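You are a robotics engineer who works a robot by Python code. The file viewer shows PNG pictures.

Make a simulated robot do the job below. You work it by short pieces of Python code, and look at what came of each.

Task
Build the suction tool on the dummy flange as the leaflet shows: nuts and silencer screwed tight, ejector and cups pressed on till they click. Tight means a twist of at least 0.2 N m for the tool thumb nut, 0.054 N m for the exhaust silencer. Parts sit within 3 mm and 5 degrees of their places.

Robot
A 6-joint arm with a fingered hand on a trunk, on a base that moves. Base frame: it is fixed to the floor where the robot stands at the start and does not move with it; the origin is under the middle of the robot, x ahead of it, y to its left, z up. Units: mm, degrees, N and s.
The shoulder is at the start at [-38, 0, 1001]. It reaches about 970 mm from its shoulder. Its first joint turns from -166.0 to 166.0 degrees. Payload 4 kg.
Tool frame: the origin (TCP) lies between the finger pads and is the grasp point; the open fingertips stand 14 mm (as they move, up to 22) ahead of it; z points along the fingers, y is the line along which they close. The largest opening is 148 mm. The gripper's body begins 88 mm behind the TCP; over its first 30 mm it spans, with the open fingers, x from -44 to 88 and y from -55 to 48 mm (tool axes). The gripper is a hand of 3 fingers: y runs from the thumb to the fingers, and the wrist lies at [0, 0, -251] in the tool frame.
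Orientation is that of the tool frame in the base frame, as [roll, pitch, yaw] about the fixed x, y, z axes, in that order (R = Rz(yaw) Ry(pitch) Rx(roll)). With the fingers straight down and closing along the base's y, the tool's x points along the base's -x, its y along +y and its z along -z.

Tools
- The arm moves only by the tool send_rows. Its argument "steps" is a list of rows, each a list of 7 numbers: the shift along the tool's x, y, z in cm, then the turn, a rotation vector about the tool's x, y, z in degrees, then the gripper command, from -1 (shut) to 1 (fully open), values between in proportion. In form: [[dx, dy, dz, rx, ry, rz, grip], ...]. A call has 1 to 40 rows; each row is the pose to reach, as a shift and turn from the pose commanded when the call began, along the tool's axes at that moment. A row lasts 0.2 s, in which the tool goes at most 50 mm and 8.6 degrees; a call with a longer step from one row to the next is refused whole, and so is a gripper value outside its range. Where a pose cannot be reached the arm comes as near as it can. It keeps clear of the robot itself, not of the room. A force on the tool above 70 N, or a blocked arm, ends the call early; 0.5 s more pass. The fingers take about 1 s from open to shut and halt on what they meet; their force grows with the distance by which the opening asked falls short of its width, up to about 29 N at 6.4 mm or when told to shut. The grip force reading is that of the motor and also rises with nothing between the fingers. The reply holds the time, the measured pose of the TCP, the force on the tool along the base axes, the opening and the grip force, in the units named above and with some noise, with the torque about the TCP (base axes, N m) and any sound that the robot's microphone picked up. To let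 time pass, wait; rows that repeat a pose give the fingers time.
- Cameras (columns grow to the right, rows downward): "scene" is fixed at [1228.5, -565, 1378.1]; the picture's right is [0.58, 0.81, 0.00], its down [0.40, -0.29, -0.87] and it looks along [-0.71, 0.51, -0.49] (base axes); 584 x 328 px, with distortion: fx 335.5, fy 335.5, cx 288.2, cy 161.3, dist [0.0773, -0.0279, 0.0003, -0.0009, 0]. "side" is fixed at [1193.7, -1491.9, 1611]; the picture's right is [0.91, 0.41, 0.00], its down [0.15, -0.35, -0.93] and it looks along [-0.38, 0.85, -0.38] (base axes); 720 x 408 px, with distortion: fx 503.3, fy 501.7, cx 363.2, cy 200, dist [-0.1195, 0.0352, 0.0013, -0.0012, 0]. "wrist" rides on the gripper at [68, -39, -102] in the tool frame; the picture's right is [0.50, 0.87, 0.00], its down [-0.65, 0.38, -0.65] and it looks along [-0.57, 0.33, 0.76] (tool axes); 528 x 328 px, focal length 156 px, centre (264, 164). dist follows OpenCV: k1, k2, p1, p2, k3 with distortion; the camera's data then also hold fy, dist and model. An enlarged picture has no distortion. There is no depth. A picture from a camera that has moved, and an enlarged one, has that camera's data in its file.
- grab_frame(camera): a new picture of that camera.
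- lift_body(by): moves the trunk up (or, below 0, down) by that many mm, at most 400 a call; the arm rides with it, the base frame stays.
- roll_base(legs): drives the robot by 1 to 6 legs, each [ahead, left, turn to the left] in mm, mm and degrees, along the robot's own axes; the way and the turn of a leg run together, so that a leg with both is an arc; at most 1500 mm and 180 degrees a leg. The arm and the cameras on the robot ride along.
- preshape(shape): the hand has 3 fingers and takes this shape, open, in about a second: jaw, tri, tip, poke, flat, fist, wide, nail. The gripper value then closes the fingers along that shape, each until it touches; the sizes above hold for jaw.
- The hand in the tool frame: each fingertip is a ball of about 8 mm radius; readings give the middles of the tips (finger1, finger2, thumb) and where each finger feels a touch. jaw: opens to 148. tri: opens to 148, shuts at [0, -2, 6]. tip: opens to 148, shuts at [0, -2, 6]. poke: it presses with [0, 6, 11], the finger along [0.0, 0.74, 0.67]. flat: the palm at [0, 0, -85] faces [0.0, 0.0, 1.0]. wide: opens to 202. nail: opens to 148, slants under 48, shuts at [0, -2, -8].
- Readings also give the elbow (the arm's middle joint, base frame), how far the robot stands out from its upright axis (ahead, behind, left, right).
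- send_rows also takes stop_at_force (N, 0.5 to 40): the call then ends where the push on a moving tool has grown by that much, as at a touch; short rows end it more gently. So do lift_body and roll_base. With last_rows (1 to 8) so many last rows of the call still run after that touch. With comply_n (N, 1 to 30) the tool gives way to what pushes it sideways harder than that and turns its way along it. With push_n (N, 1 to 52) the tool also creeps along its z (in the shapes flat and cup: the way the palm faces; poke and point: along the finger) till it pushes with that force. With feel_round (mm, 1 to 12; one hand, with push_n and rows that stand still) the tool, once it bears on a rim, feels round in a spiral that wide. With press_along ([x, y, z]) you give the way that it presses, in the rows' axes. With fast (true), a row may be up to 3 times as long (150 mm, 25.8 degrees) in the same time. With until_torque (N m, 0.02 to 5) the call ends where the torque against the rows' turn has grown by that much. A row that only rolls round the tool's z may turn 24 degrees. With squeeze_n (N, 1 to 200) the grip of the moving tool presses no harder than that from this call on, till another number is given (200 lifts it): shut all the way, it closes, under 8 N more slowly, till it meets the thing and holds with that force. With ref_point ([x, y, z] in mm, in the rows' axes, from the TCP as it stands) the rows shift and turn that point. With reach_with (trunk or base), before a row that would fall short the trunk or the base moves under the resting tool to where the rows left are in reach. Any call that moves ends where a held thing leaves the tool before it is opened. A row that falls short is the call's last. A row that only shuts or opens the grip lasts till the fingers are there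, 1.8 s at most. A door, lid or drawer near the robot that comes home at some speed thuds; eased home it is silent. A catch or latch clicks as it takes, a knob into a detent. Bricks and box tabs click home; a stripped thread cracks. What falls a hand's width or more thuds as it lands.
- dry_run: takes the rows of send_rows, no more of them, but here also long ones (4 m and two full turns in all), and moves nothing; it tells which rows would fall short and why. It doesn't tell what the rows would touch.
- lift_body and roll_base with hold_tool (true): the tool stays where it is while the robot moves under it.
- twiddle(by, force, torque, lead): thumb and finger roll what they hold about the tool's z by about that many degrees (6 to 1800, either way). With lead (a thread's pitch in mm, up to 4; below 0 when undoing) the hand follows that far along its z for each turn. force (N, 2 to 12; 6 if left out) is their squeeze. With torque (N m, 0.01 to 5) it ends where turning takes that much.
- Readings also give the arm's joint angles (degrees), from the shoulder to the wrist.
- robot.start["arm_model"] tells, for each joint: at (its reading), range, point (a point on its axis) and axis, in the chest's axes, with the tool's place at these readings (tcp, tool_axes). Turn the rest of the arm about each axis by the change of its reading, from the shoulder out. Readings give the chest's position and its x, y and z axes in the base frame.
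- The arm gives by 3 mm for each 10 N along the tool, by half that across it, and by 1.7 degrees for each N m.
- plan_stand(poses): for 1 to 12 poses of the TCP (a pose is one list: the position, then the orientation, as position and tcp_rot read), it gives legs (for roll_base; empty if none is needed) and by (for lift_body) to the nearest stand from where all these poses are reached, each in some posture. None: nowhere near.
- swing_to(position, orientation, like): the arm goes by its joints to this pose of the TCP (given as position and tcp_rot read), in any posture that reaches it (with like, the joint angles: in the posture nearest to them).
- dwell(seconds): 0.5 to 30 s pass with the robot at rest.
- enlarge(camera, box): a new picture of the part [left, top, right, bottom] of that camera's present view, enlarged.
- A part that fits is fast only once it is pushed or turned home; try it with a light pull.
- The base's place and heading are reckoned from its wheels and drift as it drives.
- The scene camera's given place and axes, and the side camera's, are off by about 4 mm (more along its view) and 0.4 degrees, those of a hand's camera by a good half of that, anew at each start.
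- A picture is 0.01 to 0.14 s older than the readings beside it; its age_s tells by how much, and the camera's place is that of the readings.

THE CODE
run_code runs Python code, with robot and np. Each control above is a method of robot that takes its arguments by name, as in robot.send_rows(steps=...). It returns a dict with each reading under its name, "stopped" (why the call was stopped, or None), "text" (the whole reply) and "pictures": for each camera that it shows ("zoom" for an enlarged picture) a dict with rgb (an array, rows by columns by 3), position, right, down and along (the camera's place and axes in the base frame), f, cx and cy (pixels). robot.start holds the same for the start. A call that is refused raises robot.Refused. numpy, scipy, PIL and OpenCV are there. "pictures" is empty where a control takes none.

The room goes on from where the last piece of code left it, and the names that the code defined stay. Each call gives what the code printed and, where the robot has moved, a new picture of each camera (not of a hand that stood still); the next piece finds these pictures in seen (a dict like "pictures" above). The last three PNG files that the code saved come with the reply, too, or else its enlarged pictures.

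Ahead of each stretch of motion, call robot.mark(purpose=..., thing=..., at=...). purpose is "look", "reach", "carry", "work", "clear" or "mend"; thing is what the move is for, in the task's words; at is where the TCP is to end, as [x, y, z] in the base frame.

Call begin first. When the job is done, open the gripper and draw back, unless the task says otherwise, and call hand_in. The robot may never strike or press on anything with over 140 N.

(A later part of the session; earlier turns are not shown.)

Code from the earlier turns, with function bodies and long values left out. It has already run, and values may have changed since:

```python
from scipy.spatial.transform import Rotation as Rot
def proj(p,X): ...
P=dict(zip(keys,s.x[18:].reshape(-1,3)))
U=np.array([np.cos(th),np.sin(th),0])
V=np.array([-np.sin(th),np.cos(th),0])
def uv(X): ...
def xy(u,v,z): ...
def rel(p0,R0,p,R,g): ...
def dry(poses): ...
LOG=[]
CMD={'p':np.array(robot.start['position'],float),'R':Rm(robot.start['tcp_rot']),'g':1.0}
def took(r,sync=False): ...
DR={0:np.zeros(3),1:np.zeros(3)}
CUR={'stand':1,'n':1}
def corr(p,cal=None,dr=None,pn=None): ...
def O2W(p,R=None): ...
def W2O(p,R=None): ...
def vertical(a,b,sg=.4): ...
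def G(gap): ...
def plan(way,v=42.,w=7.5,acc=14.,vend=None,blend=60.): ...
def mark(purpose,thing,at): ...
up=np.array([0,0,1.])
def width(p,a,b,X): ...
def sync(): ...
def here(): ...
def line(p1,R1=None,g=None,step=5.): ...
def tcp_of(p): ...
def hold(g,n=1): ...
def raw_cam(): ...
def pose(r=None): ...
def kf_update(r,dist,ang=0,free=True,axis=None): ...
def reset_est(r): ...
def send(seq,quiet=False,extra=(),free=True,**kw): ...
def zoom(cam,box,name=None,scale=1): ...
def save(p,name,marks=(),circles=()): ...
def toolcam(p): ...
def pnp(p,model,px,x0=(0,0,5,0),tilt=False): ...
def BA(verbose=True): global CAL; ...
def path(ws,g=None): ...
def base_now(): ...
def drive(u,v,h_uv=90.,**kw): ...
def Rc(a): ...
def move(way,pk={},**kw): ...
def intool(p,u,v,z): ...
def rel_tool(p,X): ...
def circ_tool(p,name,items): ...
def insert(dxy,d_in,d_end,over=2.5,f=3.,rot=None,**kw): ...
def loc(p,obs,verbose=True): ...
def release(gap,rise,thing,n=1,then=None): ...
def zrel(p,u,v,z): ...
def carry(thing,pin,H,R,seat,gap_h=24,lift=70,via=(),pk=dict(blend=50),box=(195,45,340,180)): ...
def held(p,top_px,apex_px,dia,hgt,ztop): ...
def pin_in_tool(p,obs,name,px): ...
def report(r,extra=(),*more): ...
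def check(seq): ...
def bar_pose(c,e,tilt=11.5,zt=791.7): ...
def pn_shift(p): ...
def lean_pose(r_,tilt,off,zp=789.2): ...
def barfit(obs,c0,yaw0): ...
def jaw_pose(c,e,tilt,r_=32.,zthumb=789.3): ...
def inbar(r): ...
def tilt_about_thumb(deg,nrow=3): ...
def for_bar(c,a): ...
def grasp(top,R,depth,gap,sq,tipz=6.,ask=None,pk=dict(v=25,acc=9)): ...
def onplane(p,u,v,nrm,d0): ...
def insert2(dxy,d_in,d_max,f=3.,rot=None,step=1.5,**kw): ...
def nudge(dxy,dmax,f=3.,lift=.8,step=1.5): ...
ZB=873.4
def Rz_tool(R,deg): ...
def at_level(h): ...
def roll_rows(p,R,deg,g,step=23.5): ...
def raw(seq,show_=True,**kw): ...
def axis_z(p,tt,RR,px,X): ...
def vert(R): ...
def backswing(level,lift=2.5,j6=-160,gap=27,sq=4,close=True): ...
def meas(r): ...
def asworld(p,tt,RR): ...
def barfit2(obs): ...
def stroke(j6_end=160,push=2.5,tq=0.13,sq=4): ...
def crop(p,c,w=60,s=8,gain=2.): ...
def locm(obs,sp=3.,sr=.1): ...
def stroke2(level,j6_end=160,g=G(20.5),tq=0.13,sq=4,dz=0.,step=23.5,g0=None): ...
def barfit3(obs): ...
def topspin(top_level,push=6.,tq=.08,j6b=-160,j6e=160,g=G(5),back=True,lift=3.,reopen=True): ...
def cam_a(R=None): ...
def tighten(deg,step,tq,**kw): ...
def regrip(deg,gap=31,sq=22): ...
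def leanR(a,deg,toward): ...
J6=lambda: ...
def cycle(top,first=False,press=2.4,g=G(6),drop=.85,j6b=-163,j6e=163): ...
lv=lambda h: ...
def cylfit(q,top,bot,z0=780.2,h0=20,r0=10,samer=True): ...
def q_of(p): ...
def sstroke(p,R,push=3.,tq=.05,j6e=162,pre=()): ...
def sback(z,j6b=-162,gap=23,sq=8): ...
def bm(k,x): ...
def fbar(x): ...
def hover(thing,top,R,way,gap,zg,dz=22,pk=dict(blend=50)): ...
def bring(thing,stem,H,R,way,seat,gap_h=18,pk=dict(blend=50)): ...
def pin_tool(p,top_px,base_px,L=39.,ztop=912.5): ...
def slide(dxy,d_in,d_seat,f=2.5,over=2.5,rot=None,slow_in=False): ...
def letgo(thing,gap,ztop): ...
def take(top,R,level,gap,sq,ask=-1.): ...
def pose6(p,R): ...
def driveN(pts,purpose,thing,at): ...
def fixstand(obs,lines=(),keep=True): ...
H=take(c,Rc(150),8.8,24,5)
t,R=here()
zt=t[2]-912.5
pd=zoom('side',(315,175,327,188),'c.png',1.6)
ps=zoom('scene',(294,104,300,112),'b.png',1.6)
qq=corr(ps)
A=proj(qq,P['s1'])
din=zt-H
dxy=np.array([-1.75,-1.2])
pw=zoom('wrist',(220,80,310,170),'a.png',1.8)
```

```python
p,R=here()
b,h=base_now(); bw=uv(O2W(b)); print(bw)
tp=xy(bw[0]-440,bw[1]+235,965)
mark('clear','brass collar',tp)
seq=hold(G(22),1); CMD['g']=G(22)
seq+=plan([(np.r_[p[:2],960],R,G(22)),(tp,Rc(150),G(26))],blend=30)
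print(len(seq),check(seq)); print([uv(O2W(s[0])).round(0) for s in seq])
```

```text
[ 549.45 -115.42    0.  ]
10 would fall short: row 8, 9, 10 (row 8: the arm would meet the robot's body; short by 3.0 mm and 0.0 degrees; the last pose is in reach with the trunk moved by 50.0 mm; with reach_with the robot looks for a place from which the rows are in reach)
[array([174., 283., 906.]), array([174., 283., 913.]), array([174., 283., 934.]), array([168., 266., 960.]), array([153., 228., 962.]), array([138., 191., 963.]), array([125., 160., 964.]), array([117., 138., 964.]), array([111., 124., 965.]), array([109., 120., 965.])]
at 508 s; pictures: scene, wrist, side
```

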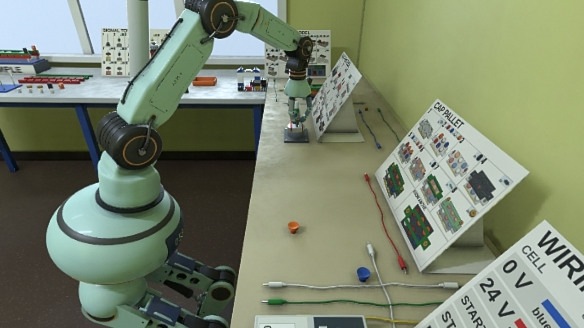

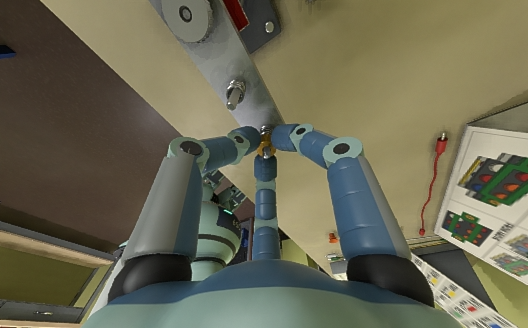

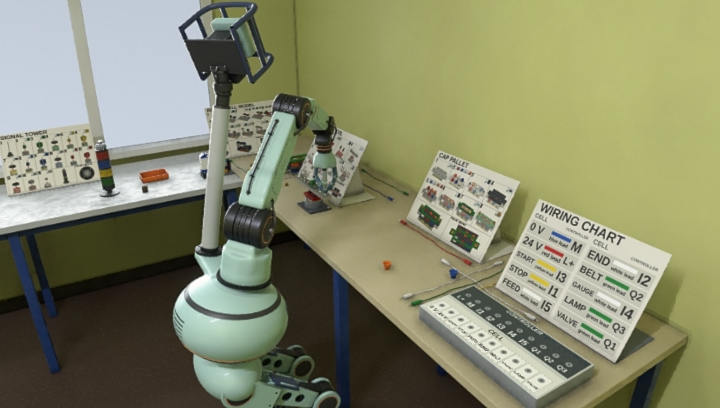

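```python
def tryfrom(stand,pts):
    """would these (uvz,a) be reached from stand=(u,v,heading)? tested from the present stand"""
    b,h=base_now(); bw=uv(O2W(b)); h0=h+34.6+DR[CUR['stand']][2]; out=[]
    dh=h0-stand[2]; Rr=Rot.from_euler('z',dh,degrees=True).as_matrix()[:2,:2]; seq=[]
    for (u,v,z),a in pts:
        q=bw[:2]+Rr@(np.array([u,v])-stand[:2]); p_,R_=W2O(xy(q[0],q[1],z),Rc(a+dh)); seq.append((p_,R_,CMD['g']))
    return check(seq)
for st in [(-150,57,90),(-180,57,90),(-200,50,90),(-150,57,100),(-200,50,95)]:
    print(st)
    for z in (795,850,900,950):
        print('  ',z,tryfrom(np.array(st),[((-607,246,z),150)])[:110])
```

```text
(-150, 57, 90)
   795 every row is in reach
   850 every row is in reach
   900 every row is in reach
   950 would fall short: row 1 (row 1: the arm would meet the robot's body; short by 44.0 mm and 0.0 degrees; the las
(-180, 57, 90)
   795 every row is in reach
   850 every row is in reach
   900 would fall short: row 1 (row 1: the arm would meet the robot's body; short by 33.0 mm and 0.0 degrees; the las
   950 would fall short: row 1 (row 1: the arm would meet the robot's body; short by 63.0 mm and 0.0 degrees; the las
(-200, 50, 90)
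   795 every row is in reach
   850 every row is in reach
   900 would fall short: row 1 (row 1: the arm would meet the robot's body; short by 36.0 mm and 0.0 degrees; the las
   950 would fall short: row 1 (row 1: the arm would meet the robot's body; short by 53.0 mm and 0.0 degrees; the las
(-150, 57, 100)
   795 every row is in reach
   850 every row is in reach
   900 every row is in reach
   950 every row is in reach
(-200, 50, 95)
   795 every row is in reach
   850 every row is in reach
   900 every row is in reach
   950 would fall short: row 1 (row 1: the arm would meet the robot's body; short by 14.0 mm and 0.0 degrees; the las
at 508 s; pictures: scene, wrist, side
```

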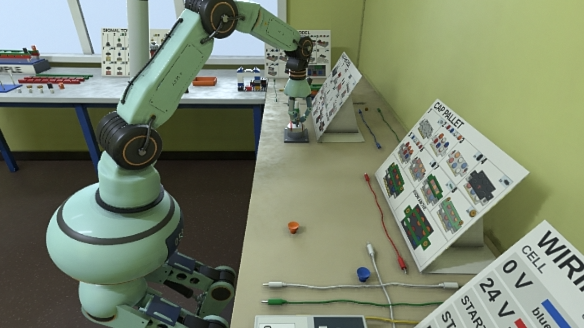

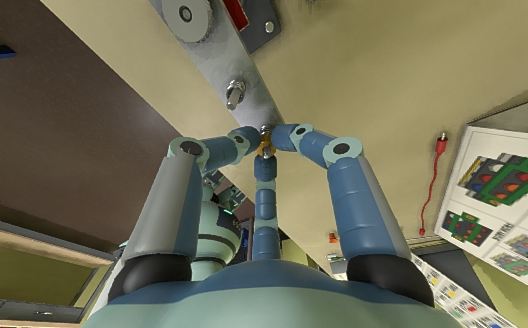

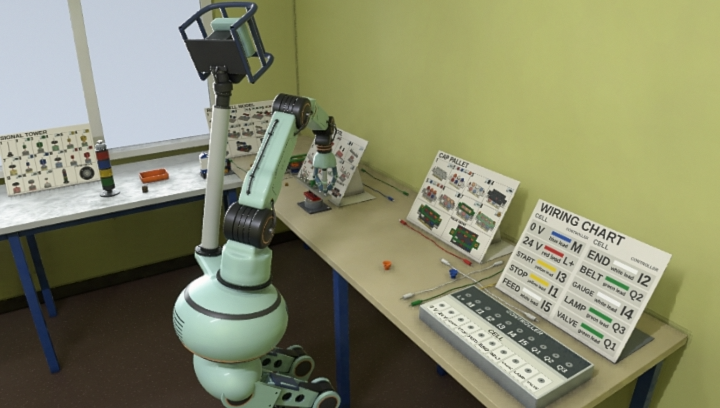

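```python
tp=xy(bw[0]-410,bw[1]+275,950)
mark('clear','brass collar',tp)
seq=hold(G(22),1); CMD['g']=G(22)
seq+=plan([(np.r_[p[:2],956],R,G(22)),(tp,Rc(150),G(26))],blend=22)
c=check(seq); print(len(seq),c); print([uv(O2W(s[0])).round(0) for s in seq])
assert 'every row' in c
r=send(seq)
ps=zoom('side',(300,168,334,198),'c.png',1.2)
```

```text
9 every row is in reach
[array([174., 283., 906.]), array([174., 283., 913.]), array([174., 283., 932.]), array([169., 266., 955.]), array([159., 229., 953.]), array([151., 199., 952.]), array([144., 177., 951.]), array([141., 164., 950.]), array([139., 160., 950.])]
t=510.4 uv=[139.71 159.62 949.45] rpy=[179.86   0.03  85.32] F=[-0.1, 0.1, -0.4] M=[-0.01, -0.02, 0.0] gap=27.1 ff=0.0 inn [ 0.58 -0.28 -1.24] [-0.07 -0.23 -0.13] rows 9
at 510 s; pictures: scene, wrist, side, c.png
```

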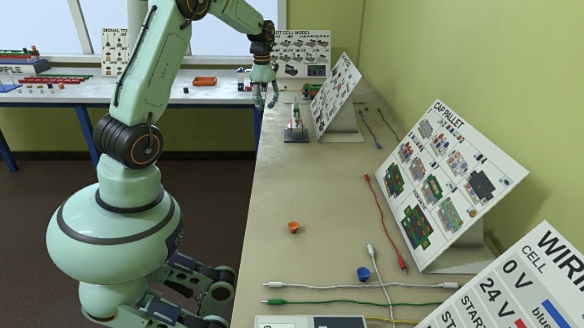

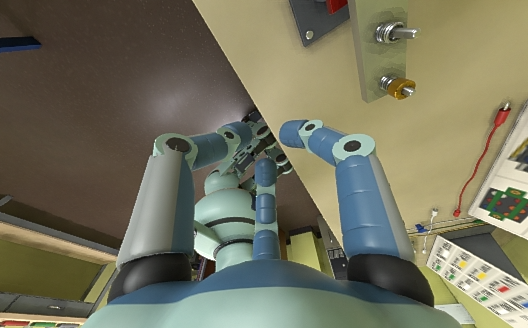

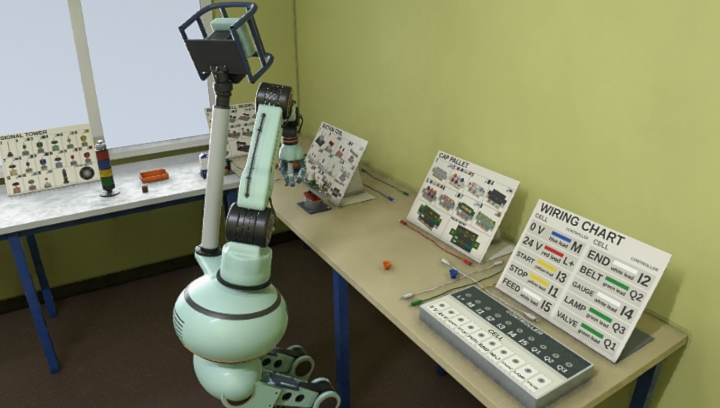

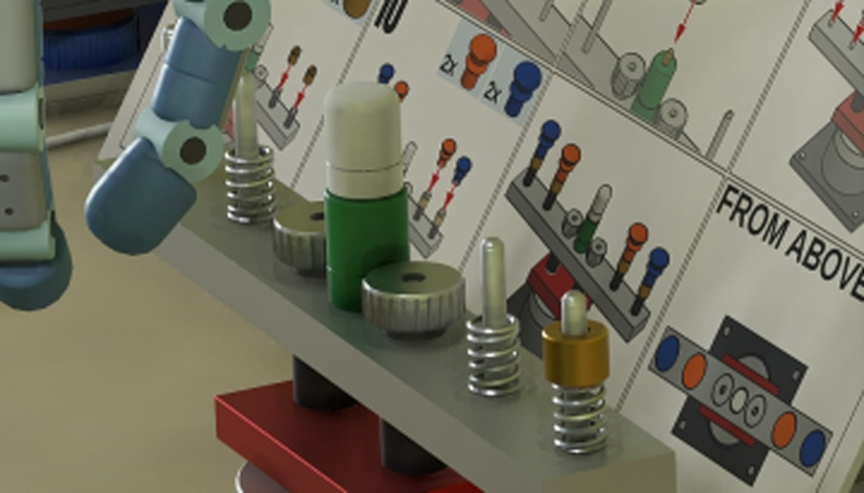

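```python
r=driveN([(380,-115,90),(-150,55,90)],'reach','brass collar',xy(-560,330,950))
print(uv(here()[0]))
pw=zoom('wrist',(100,20,430,225),'a.png',1.8)
```

```text
[[ -1.3 169.4   0. ]
 [164.5 531.7   0. ]]
t=517.3 uv=[-541.46  338.21  949.31] rpy=[179.81   0.01  84.4 ] F=[0.7, -0.1, -0.2] M=[0.01, 0.0, 0.0] gap=27.1 ff=0.2
    joint angles : [-57.5, 18.2, 0.0, 92.7, -10.8, 63.5, 121.4]
    robot x, y, heading : [-87.7, 132.6, 54.4]
base uv [-139.04   56.66    0.  ] 88.45421019528106
[-541.46  338.21  949.31]
at 517 s; pictures: scene, wrist, side, a.png
```

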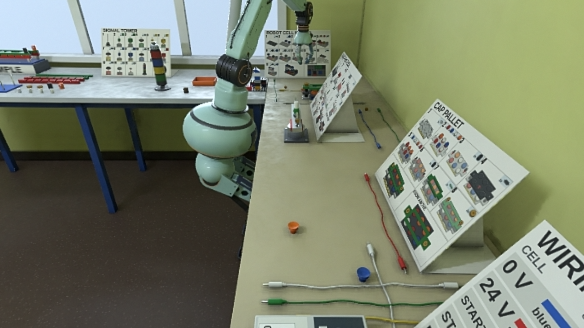

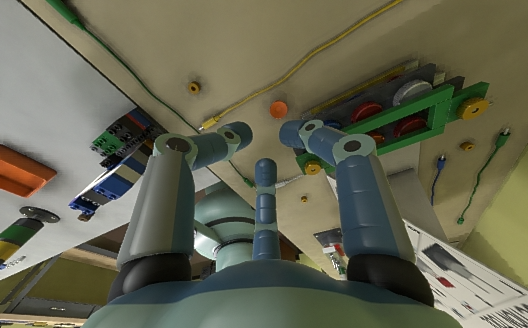

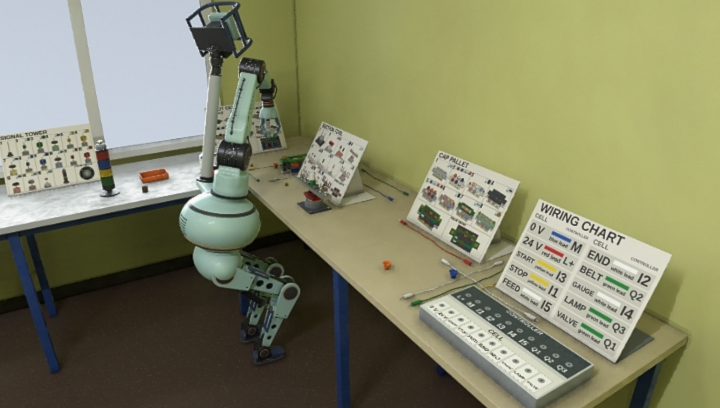

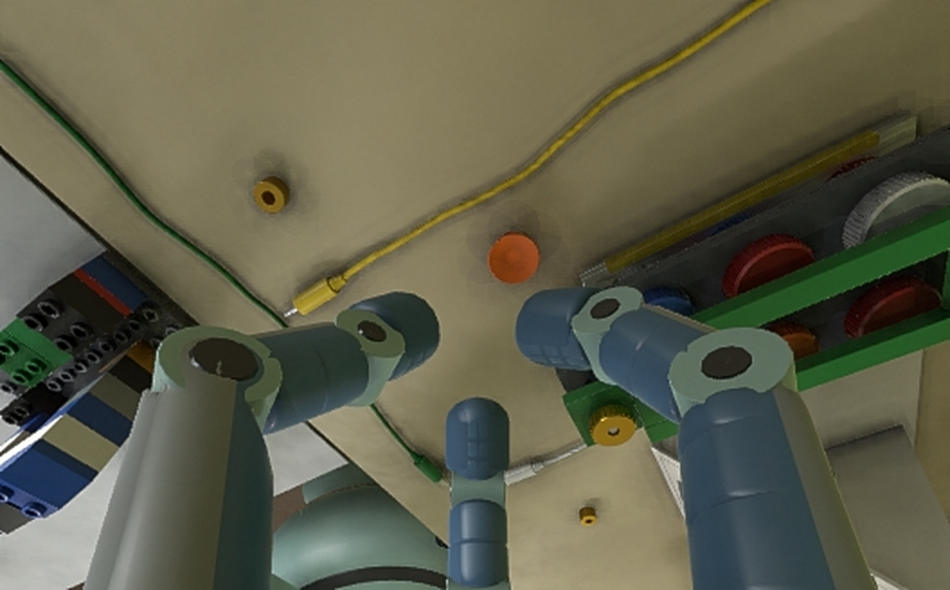

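```python
fixstand([(pw,{'collarC':(268,198),'palnut':(614,431),'collarB':(588,519)})],lines=[(pw,(2,148),1,130),(pw,(100,243),1,130)])
cC=zrel(pw,268,198,791.3); print(uv(cC),'orangeB',uv(zrel(pw,513,258,802)),'B',uv(zrel(pw,588,519,791.3)), uv(here()[0]))
b,h=base_now(); print(uv(O2W(b)),h+34.6+DR[CUR['stand']][2])
P['orangeB']=zrel(pw,513,258,802)
pw=hover('brass collar',cC,Rc(150),[],26,780.2+6+8.8)
```

```text
drift [ 5.42 -7.01 -0.28] -> [ 5.69 -1.56  0.39] res max 3.5 last pn [ 0.02  1.74 -2.03]
[-606.18  244.97  791.3 ] orangeB [-514.7   344.49  802.  ] B [-245.75  289.42  791.3 ] [-547.63  338.1   949.31]
[-141.92   61.3     0.  ] 89.12794898949244
t=519.3 uv=[-605.93  244.49  817.19] rpy=[179.71   0.08  85.08] F=[1.7, -0.2, 0.5] M=[0.03, -0.04, 0.02] gap=27.1 ff=0.1 inn [-0.12 -0.92  0.33] [-0.1  -0.29 -0.32] rows 9
    joint angles : [-67.4, 30.2, 0.0, 100.3, -14.7, 46.3, 136.8]
at 519 s; pictures: scene, wrist, side, a.png
```

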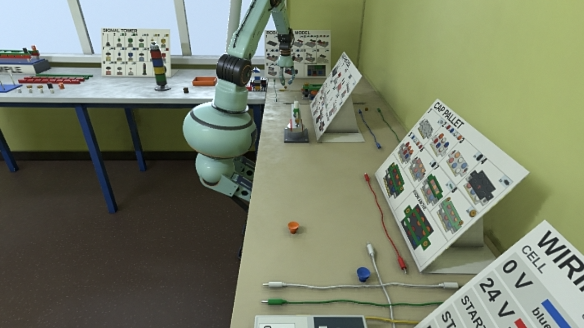

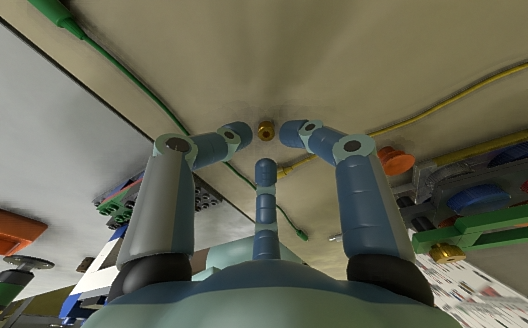

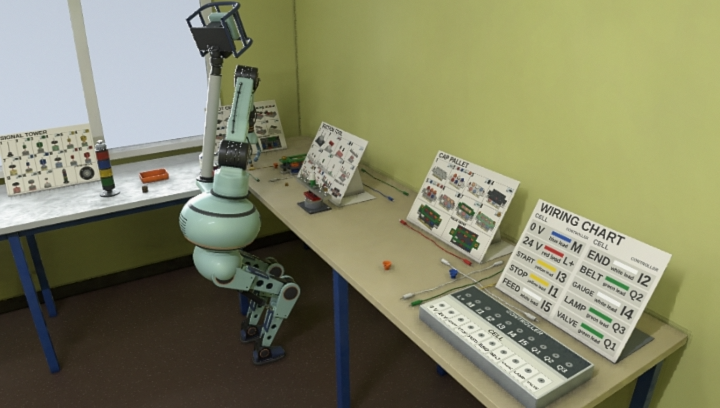

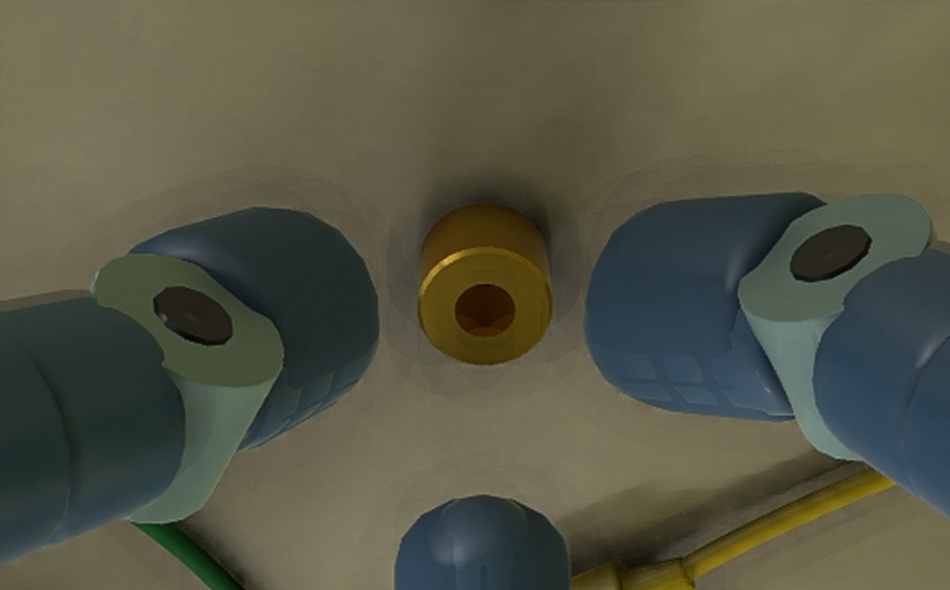

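```python
c=zrel(pw,485,310,791.3); print(uv(c))
H=take(c,Rc(150),8.8,24,5); print(H)
r=LOG[-1] if isinstance(LOG[-1],dict) else None
```

```text
[-605.92  245.51  791.3 ]
   resid [-0.1   0.57]
t=521.9 uv=[-606.26  245.45  794.84] rpy=[-179.94   -0.08   85.46] F=[0.0, -0.5, 0.7] M=[0.03, 0.0, -0.05] gap=10.9 ff=5.2 inn [-0.73  0.33 -0.37] [0.23 0.15 0.18] rows 3
    mean force : [0.19, -0.37, 0.96]
    fingertips : [[12.2, 6.9, 6.2], [-11.8, 6.8, 5.5], [-0.5, -12.4, 6.1]]
    touch : [[7.3, 4.8, 5.6], [-7.0, 5.3, 6.8], [-0.1, -7.8, 6.2]]
14.639082874459405
at 522 s; pictures: scene, wrist, side
```

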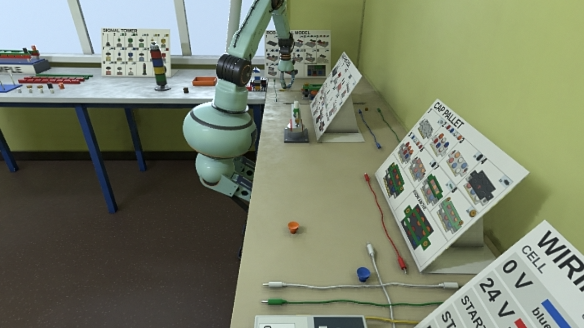

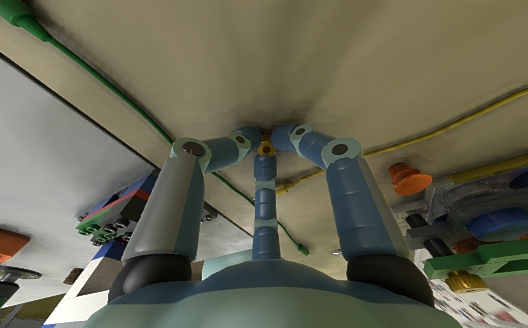

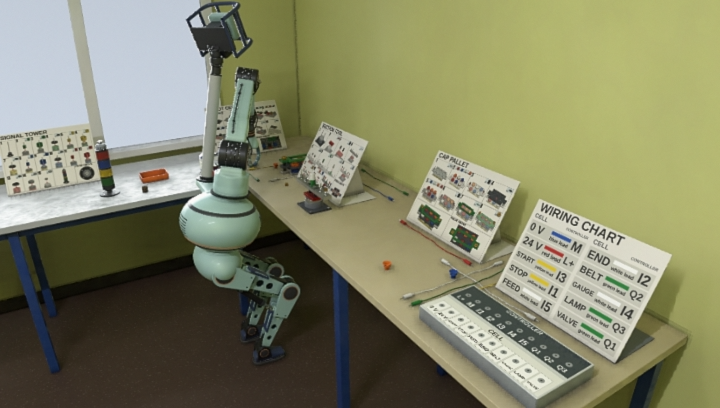

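```python
p,R=here()
pw=bring('brass collar','s4',H,Rc(150),[(p+up*70,R,None),(xy(-420,290,915),Rc(150),None),(xy(-200,305,960),Rc(150),None)],17,gap_h=22)
```

```text
Traceback (most recent call last):
  File "code208", line 2, in <module>
    pw=bring('brass collar','s4',H,Rc(150),[(p+up*70,R,None),(xy(-420,290,915),Rc(150),None),(xy(-200,305,960),Rc(150),None)],17,gap_h=22)
  File "code176", line 6, in bring
    c=check(seq); assert len(seq)<=40 and 'every row' in c,(len(seq),c)
                         ^^^^^^^^^^^^^^^^^^^^^^^^^^^^^^^^^
AssertionError: (20, "would fall short: row 4, 5, 6, 7, 8, 9, 10, 11, 12, 13, 14, 15, 16, 17, 18, 19, 20 (row 4: the arm would meet the robot's body; short by 4.0 mm and 0.0 degrees; another posture of the arm reaches the last pose; with reach_with the robot looks for a place from which the rows are in reach)")
at 522 s; pictures: scene, wrist, side
```

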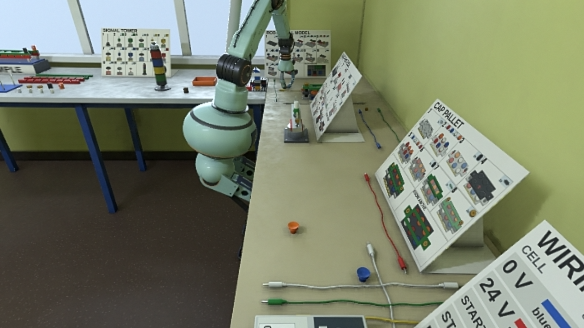

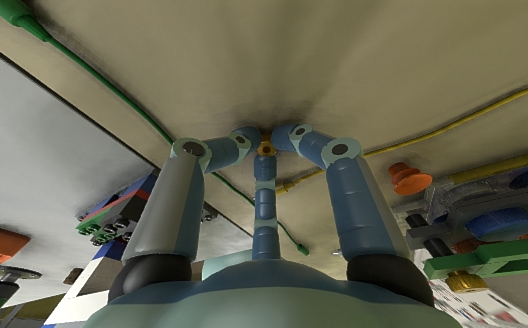

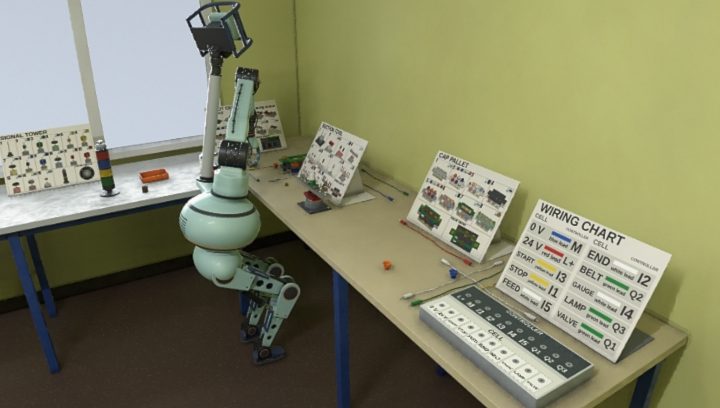

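```python
pw=bring('brass collar','s4',H,Rc(150),[(p+up*40,R,None),(xy(-545,310,875),Rc(150),None),(xy(-420,345,935),Rc(150),None),(xy(-200,320,965),Rc(150),None)],17,gap_h=22)
```

```text
t=526.3 uv=[-57.71 284.76 949.31] rpy=[-179.85    0.12   85.5 ] F=[-0.9, 0.0, -0.6] M=[-0.04, 0.04, 0.02] gap=11.8 ff=5.2 inn [-0.2  -0.75  0.13] [-0.15  0.22  0.14] rows 21
    fingertips : [[12.2, 6.9, 6.2], [-11.8, 6.8, 5.5], [-0.4, -11.7, 6.5]]
    touch : [[6.9, 5.6, 6.5], [-6.8, 5.0, 6.0], [-0.5, -6.5, 6.0]]
    joint angles : [20.0, -20.2, 0.0, 136.1, 4.6, 53.9, 36.6]
at 526 s; pictures: scene, wrist, side, a.png
```

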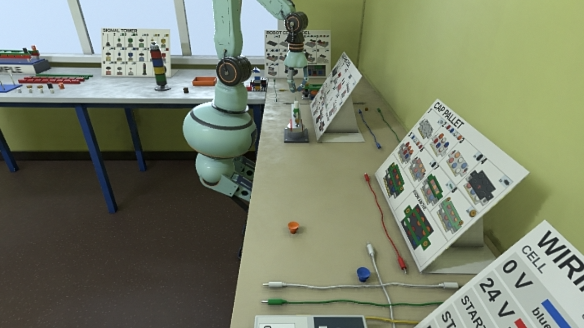

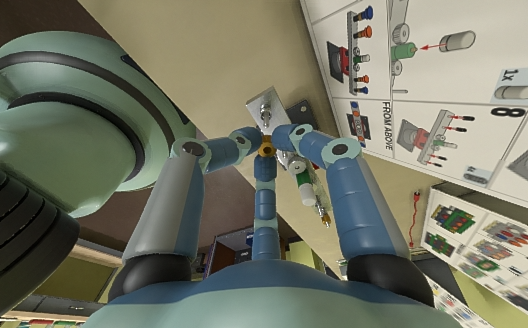

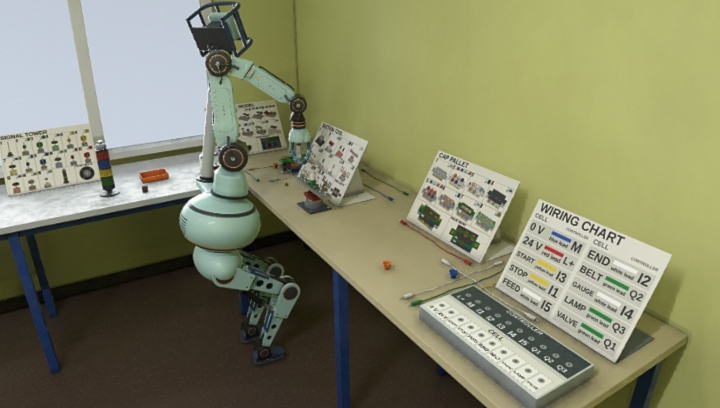

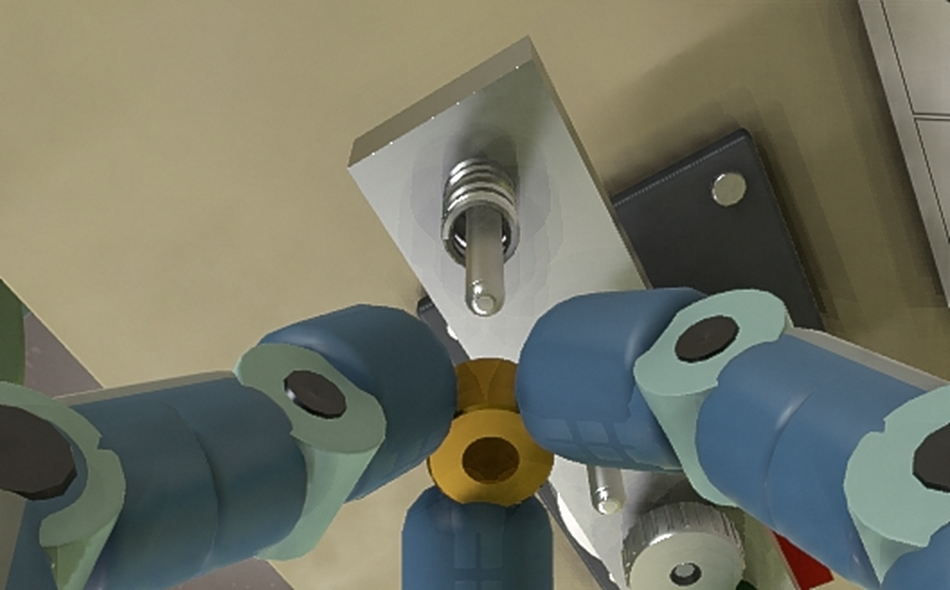

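```python
def aim(pw,stem,px,px2,top_px,apex_px,dia,hgt,H):
    t,R=here(); zt=t[2]-912.5
    for dz in(-1.5,0,1.5):
        a=intool(pw,*px,zt+dz); 
        print(dz,a, '' if px2 is None else np.linalg.norm(a-intool(pw,*px2,zt+dz)).round(2))
    tt,bb=held(pw,top_px,apex_px,dia,hgt,H-hgt)
    a=intool(pw,*px,zt); d=a[:2]-bb[:2]; w=R@np.r_[a[:2]-tt[:2],0]; print('dxy',d,'top offset uv',uv(w+xy(0,0,0))[:2].round(2))
    out=[]
    for cam,nm in(('scene','b.png'),('side','c.png')):
        q0=robot.start['pictures'][cam] if False else None
    return a,tt,bb,zt
def fixedviews(stem,h):
    out={}
    for cam,nm in(('scene','b.png'),('side','c.png')):
        q=dict(seen[cam]); q['s']=1; q['cam']=cam; q['stand']=CUR['stand']; q['pid']=-1
        c=proj(corr(q),P[stem]+up*h*.5)
        z=zoom(cam,(c[0]-4,c[1]-4,c[0]+4,c[1]+4),nm,1.6); qq=corr(z); A=proj(qq,P[stem])
        print(cam,'stem',A.round(1),'up',(proj(qq,P[stem]+up*h)-A).round(1),'u',(proj(qq,P[stem]+U)-A).round(2),'v',(proj(qq,P[stem]+V)-A).round(2)); out[cam]=z
    return out
a,tt,bb,zt=aim(pw,'s4',(485,303),(607,507),(490,458),(488,358),15.7,11,H)
fv=fixedviews('s4',zt-H+11)
```

```text
-1.5 [ 3.96 -1.02 35.31] 43.36
0 [ 3.3  -0.6  36.81] 43.84
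1.5 [ 2.64 -0.18 38.31] 44.33
held top [0.01 1.49 3.64] bottom [-0.16  1.41 14.64]
dxy [ 3.46 -2.01] top offset uv [-3.46  1.79]
scene stem [465.  351.2] up [   2. -192.] u [0.2 1.9] v [ 5.92 -0.03]
side stem [582.9 418.6] up [  -9.3 -172.3] u [2.31 1.49] v [ 4.97 -0.94]
at 526 s; pictures: b.png, c.png
```

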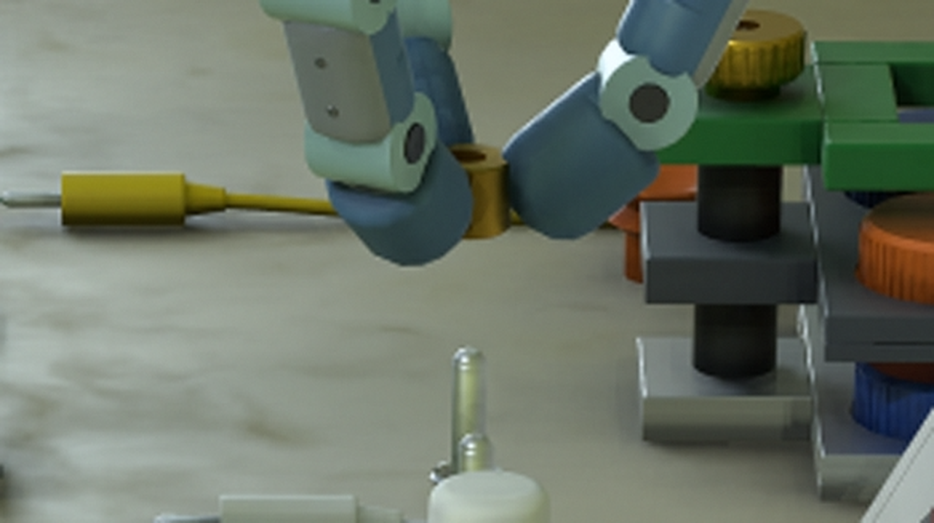

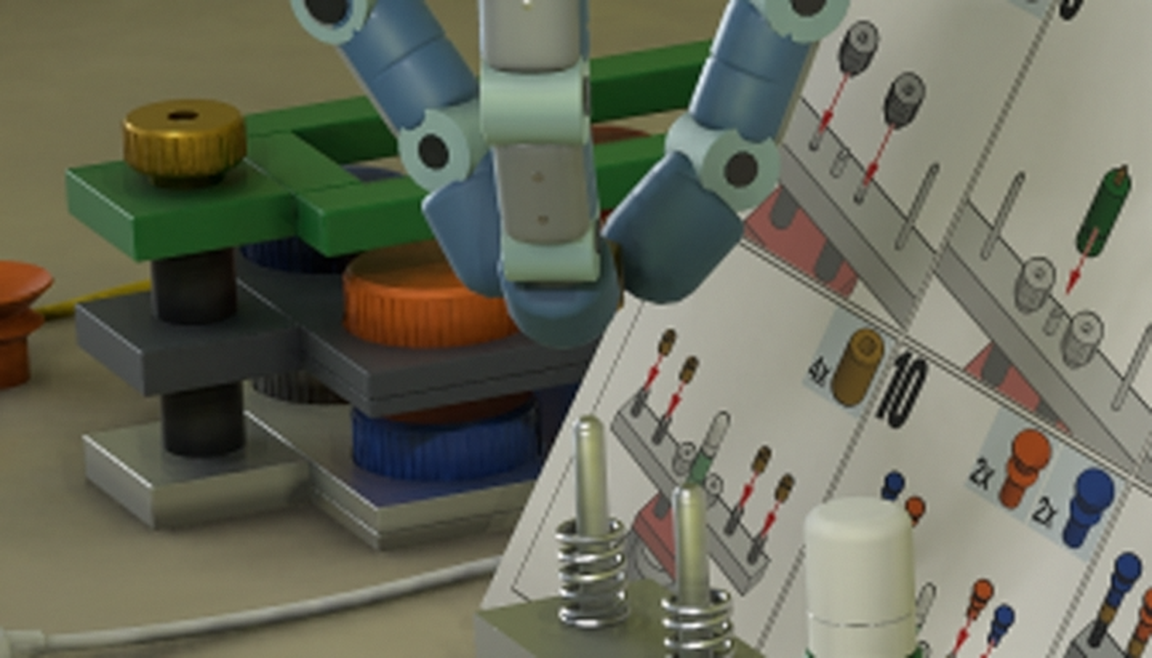

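```python
din=zt-H+.8; dxy=np.array([2.55,-1.48])
d=slide(dxy,din,din+22,slow_in=True)
pw=zoom('wrist',(220,80,310,170),'a.png',1.8)
```

```text
t=528.5 uv=[-61.1  289.19 927.44] rpy=[179.95  -0.07  85.49] F=[0.4, 0.1, 0.8] M=[0.01, 0.02, 0.0] gap=12.1 ff=4.8 inn [ 1.07  3.04 25.6 ] [ 0.15 -0.13 -0.01]
    STOP stopped in row 9: the force on the tool changed by as much as was asked; the commanded pos
    fingertips : [[12.1, 7.4, 6.1], [-13.1, 7.2, 5.6], [0.3, -11.6, 4.4]]
    touch : [[7.0, 6.3, 6.1], [-7.2, 4.5, 6.0], [0.3, -6.6, 5.5]]
    went down 21.9 pin at 23.0 seat at 45.0
at 529 s; pictures: scene, wrist, side, a.png
```

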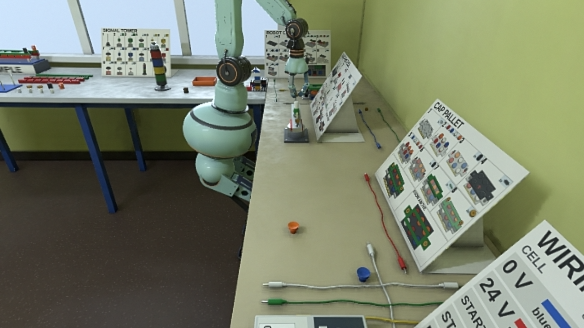

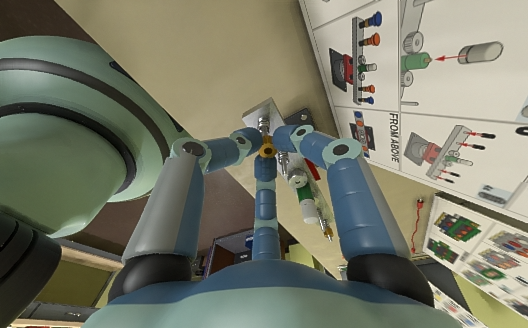

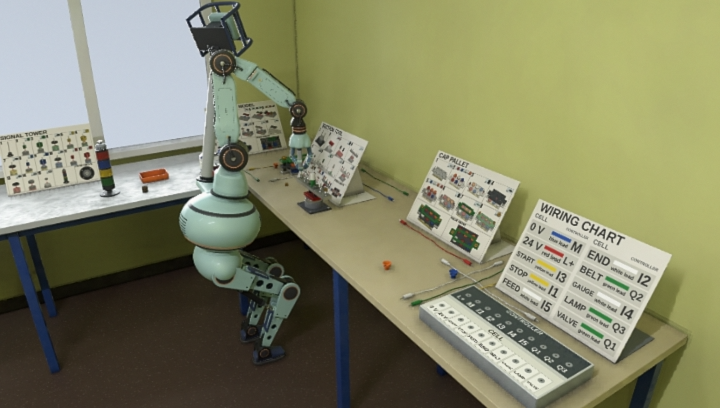

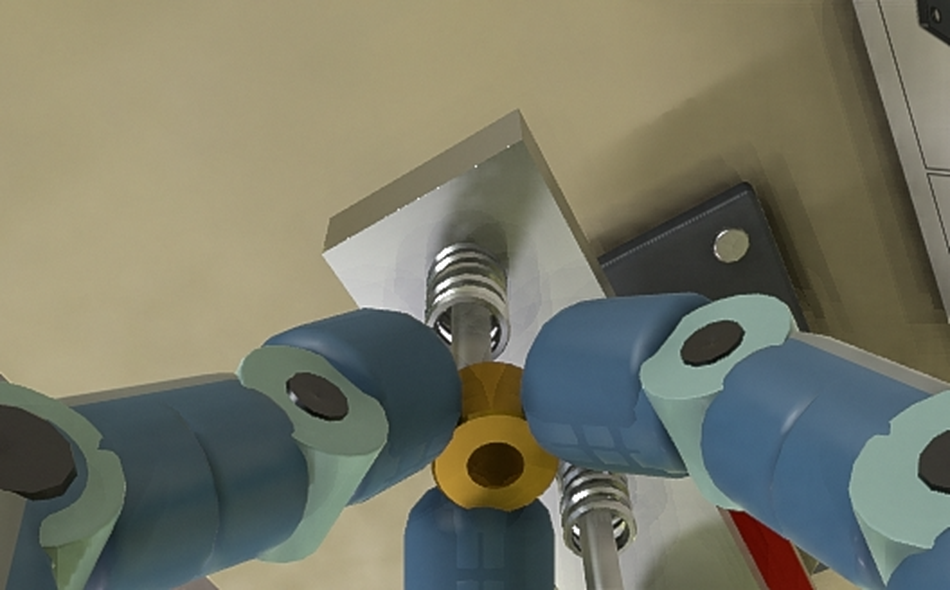

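```python
print(LOG[-1]['text'] if isinstance(LOG[-1],dict) else type(LOG[-1]))
print('CMD',uv(O2W(CMD['p'])),'meas',uv(O2W(meas(LOG[-1])[0])) if isinstance(LOG[-1],dict) else '')
t,R=here(); zt=t[2]-912.5
tt,bb=held(pw,(495,464),(492,362),15.7,11,H-11)
print('stem at spring top',intool(pw,471,325,zt+22),'stem low',intool(pw,471,355,zt+12))
fv=fixedviews('s4',11)
```

```text
time_s: 528.5
position: [109.4, 271.8, 927.5]
tcp_rot: [179.8, -0.1, 85.1]
ft_force: [0.4, 0.1, 0.8]
moment: [0.01, 0.02, 0.0]
finger_gap: 12.1
finger_force: 4.8
shape: tip
fingertips: [[12.1, 7.4, 6.1], [-13.1, 7.2, 5.6], [0.3, -11.6, 4.4]]
touch: [[7.0, 6.3, 6.1], [-7.2, 4.5, 6.0], [0.3, -6.6, 5.5]]
joint angles: [18.7, -17.9, 0.0, 138.3, 4.7, 48.8, 37.5]
elbow: [-128.6, 115.2, 1378.6]
joints allow a turn about the tool's z of: [130.0, -210.0]
trunk travel left (down, up): [-150.0, 167.0]
robot x, y, heading: [-87.9, 132.8, 54.4]
stands out: [290.0, 316.0, 392.0, 260.0]
chest position: [-126.4, 77.1, 1006.3]
chest axes: [[0.5746, 0.7946, -0.1961], [-0.8104, 0.5859, 0.0], [0.1149, 0.1589, 0.9806]]
stops so far: 1
stopped in row 9: the force on the tool changed by as much as was asked; the commanded pose now lies on the row's line, as far along as the tool got
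CMD [-61.1  289.19 927.44] meas [-61.14 289.33 927.44]
held top [-0.47  2.51  3.64] bottom [-0.41  2.16 14.64]
stem at spring top [-0.89 -0.55 36.94] stem low [-0.26 -0.97 26.94]
scene stem [468.1 288.6] up [  0.7 -63.2] u [0.2 1.9] v [ 5.92 -0.03]
side stem [580.8 358.9] up [ -3.1 -56.9] u [2.31 1.49] v [ 4.97 -0.94]
at 529 s; pictures: b.png, c.png
```

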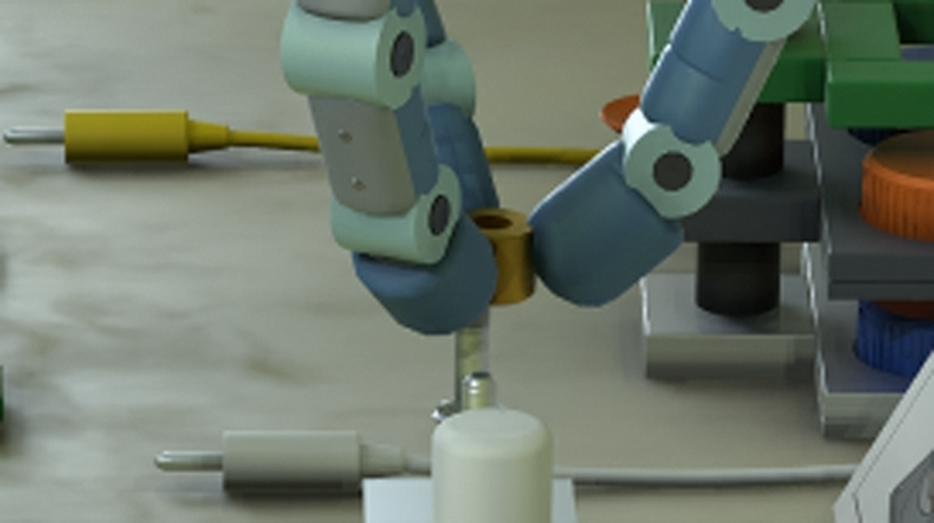

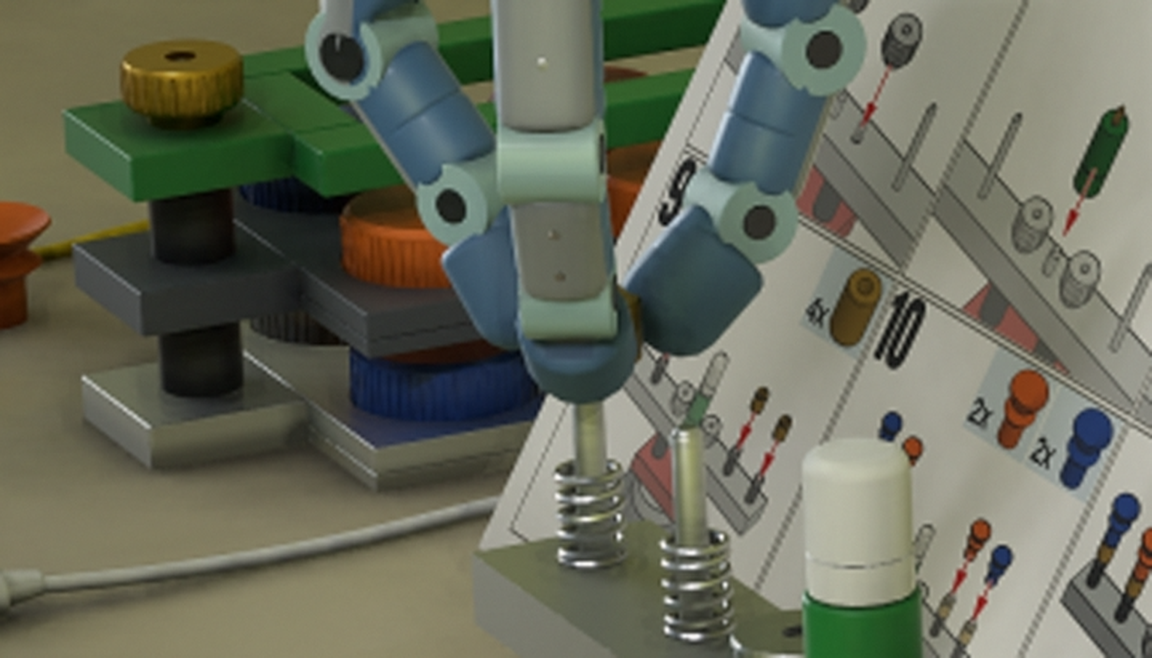

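```python
def reslide(dxy,d_seat,f=2.5,lift=.8,over=2.5):
    p0,R=CMD['p'].copy(),CMD['R']; s=R@np.array([dxy[0],dxy[1],0.]); s[2]=0; g=CMD['g']
    seg=lambda a,b,st:list(np.linspace(a,b,max(1,int(np.ceil((b-a)/st)))+1)[1:])
    ds=seg(-lift,3,1.3)+(seg(3,d_seat-3,4.9) if d_seat>6.5 else [])+seg(max(3,d_seat-3),d_seat+over,1.6)
    seq=[(p0+up*lift+s*.6,R,g),(p0+up*lift+s,R,g)]+[(p0+s-up*d,R,g) for d in ds]
    r=robot.send_rows(steps=[[float(x) for x in rel(p0,R,*q)] for q in seq],stop_at_force=f); took(r)
    CMD['p']=seq[-1][0].copy(); e=kf_update(r,5,0,True,up if r['stopped'] else None); report(r,('fingertips',),'inn',*e)
    d=p0[2]-pose()[0][2]; print('    went down',round(d,1),'seat at',d_seat); return d
mark('mend','brass collar',np.r_[P['s4'][:2],ZB+17+H])
d=reslide((-2.2,-1.6),22)
pw=zoom('wrist',(220,80,310,170),'a.png',1.8)
```

```text
t=531.7 uv=[-61.21 286.25 905.28] rpy=[179.91  -0.11  85.5 ] F=[0.4, 0.0, 1.3] M=[0.01, -0.04, 0.0] gap=12.3 ff=4.9 inn [ 0.01 -0.6   2.35] [ 0.11 -0.13  0.03]
    STOP stopped in row 13: the force on the tool changed by as much as was asked; the commanded po
    fingertips : [[12.1, 7.4, 6.1], [-11.7, 7.4, 5.4], [0.3, -11.6, 4.4]]
    touch : [[7.2, 6.0, 5.6], [-7.5, 4.8, 6.5], [-0.1, -6.3, 5.8]]
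    went down 22.2 seat at 22
at 532 s; pictures: scene, wrist, side, a.png
```

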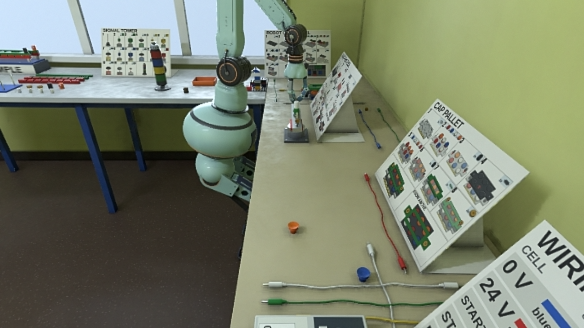

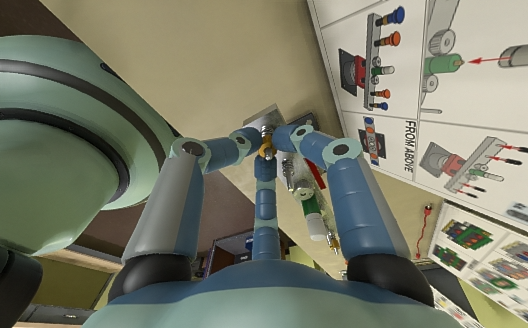

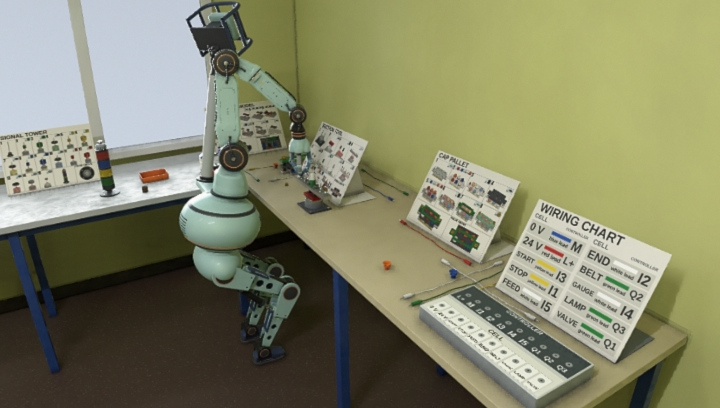

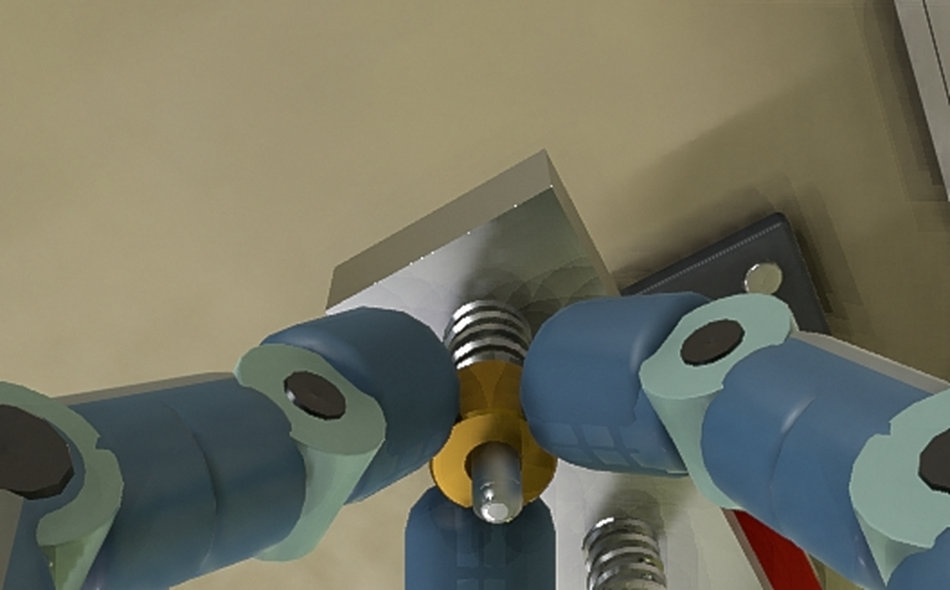

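```python
fixstand([(pw,{'boltFL':(763,277)})])
letgo('brass collar',22,945)
pw=hover('brass collar',xy(-243,288,791.3),Rc(150),[(xy(-150,300,935),Rc(150),G(26))],26,780.2+6+8.8)
```

```text
drift [ 5.69 -1.56  0.39] -> [ 5.   -3.49  0.15] res max 3.7 last pn [0.14 0.87 0.19]
t=533.8 uv=[-59.65 283.92 944.99] rpy=[179.9   -0.13  85.26] F=[0.3, -0.2, -0.6] M=[0.03, 0.0, -0.03] gap=20.5 ff=0.1 inn [ 0.15 -0.12 -0.04] [ 0.07 -0.03  0.01] rows 5
t=536.6 uv=[-242.49  287.36  816.47] rpy=[-179.9     0.18   85.31] F=[-0.4, -1.6, -0.3] M=[0.02, -0.01, -0.03] gap=24.2 ff=0.0 inn [ 0.11 -1.62 -1.04] [-0.24  0.16 -0.12] rows 11
    joint angles : [-23.5, -0.4, 0.0, 144.5, -10.1, 26.3, 91.2]
at 537 s; pictures: scene, wrist, side, a.png
```

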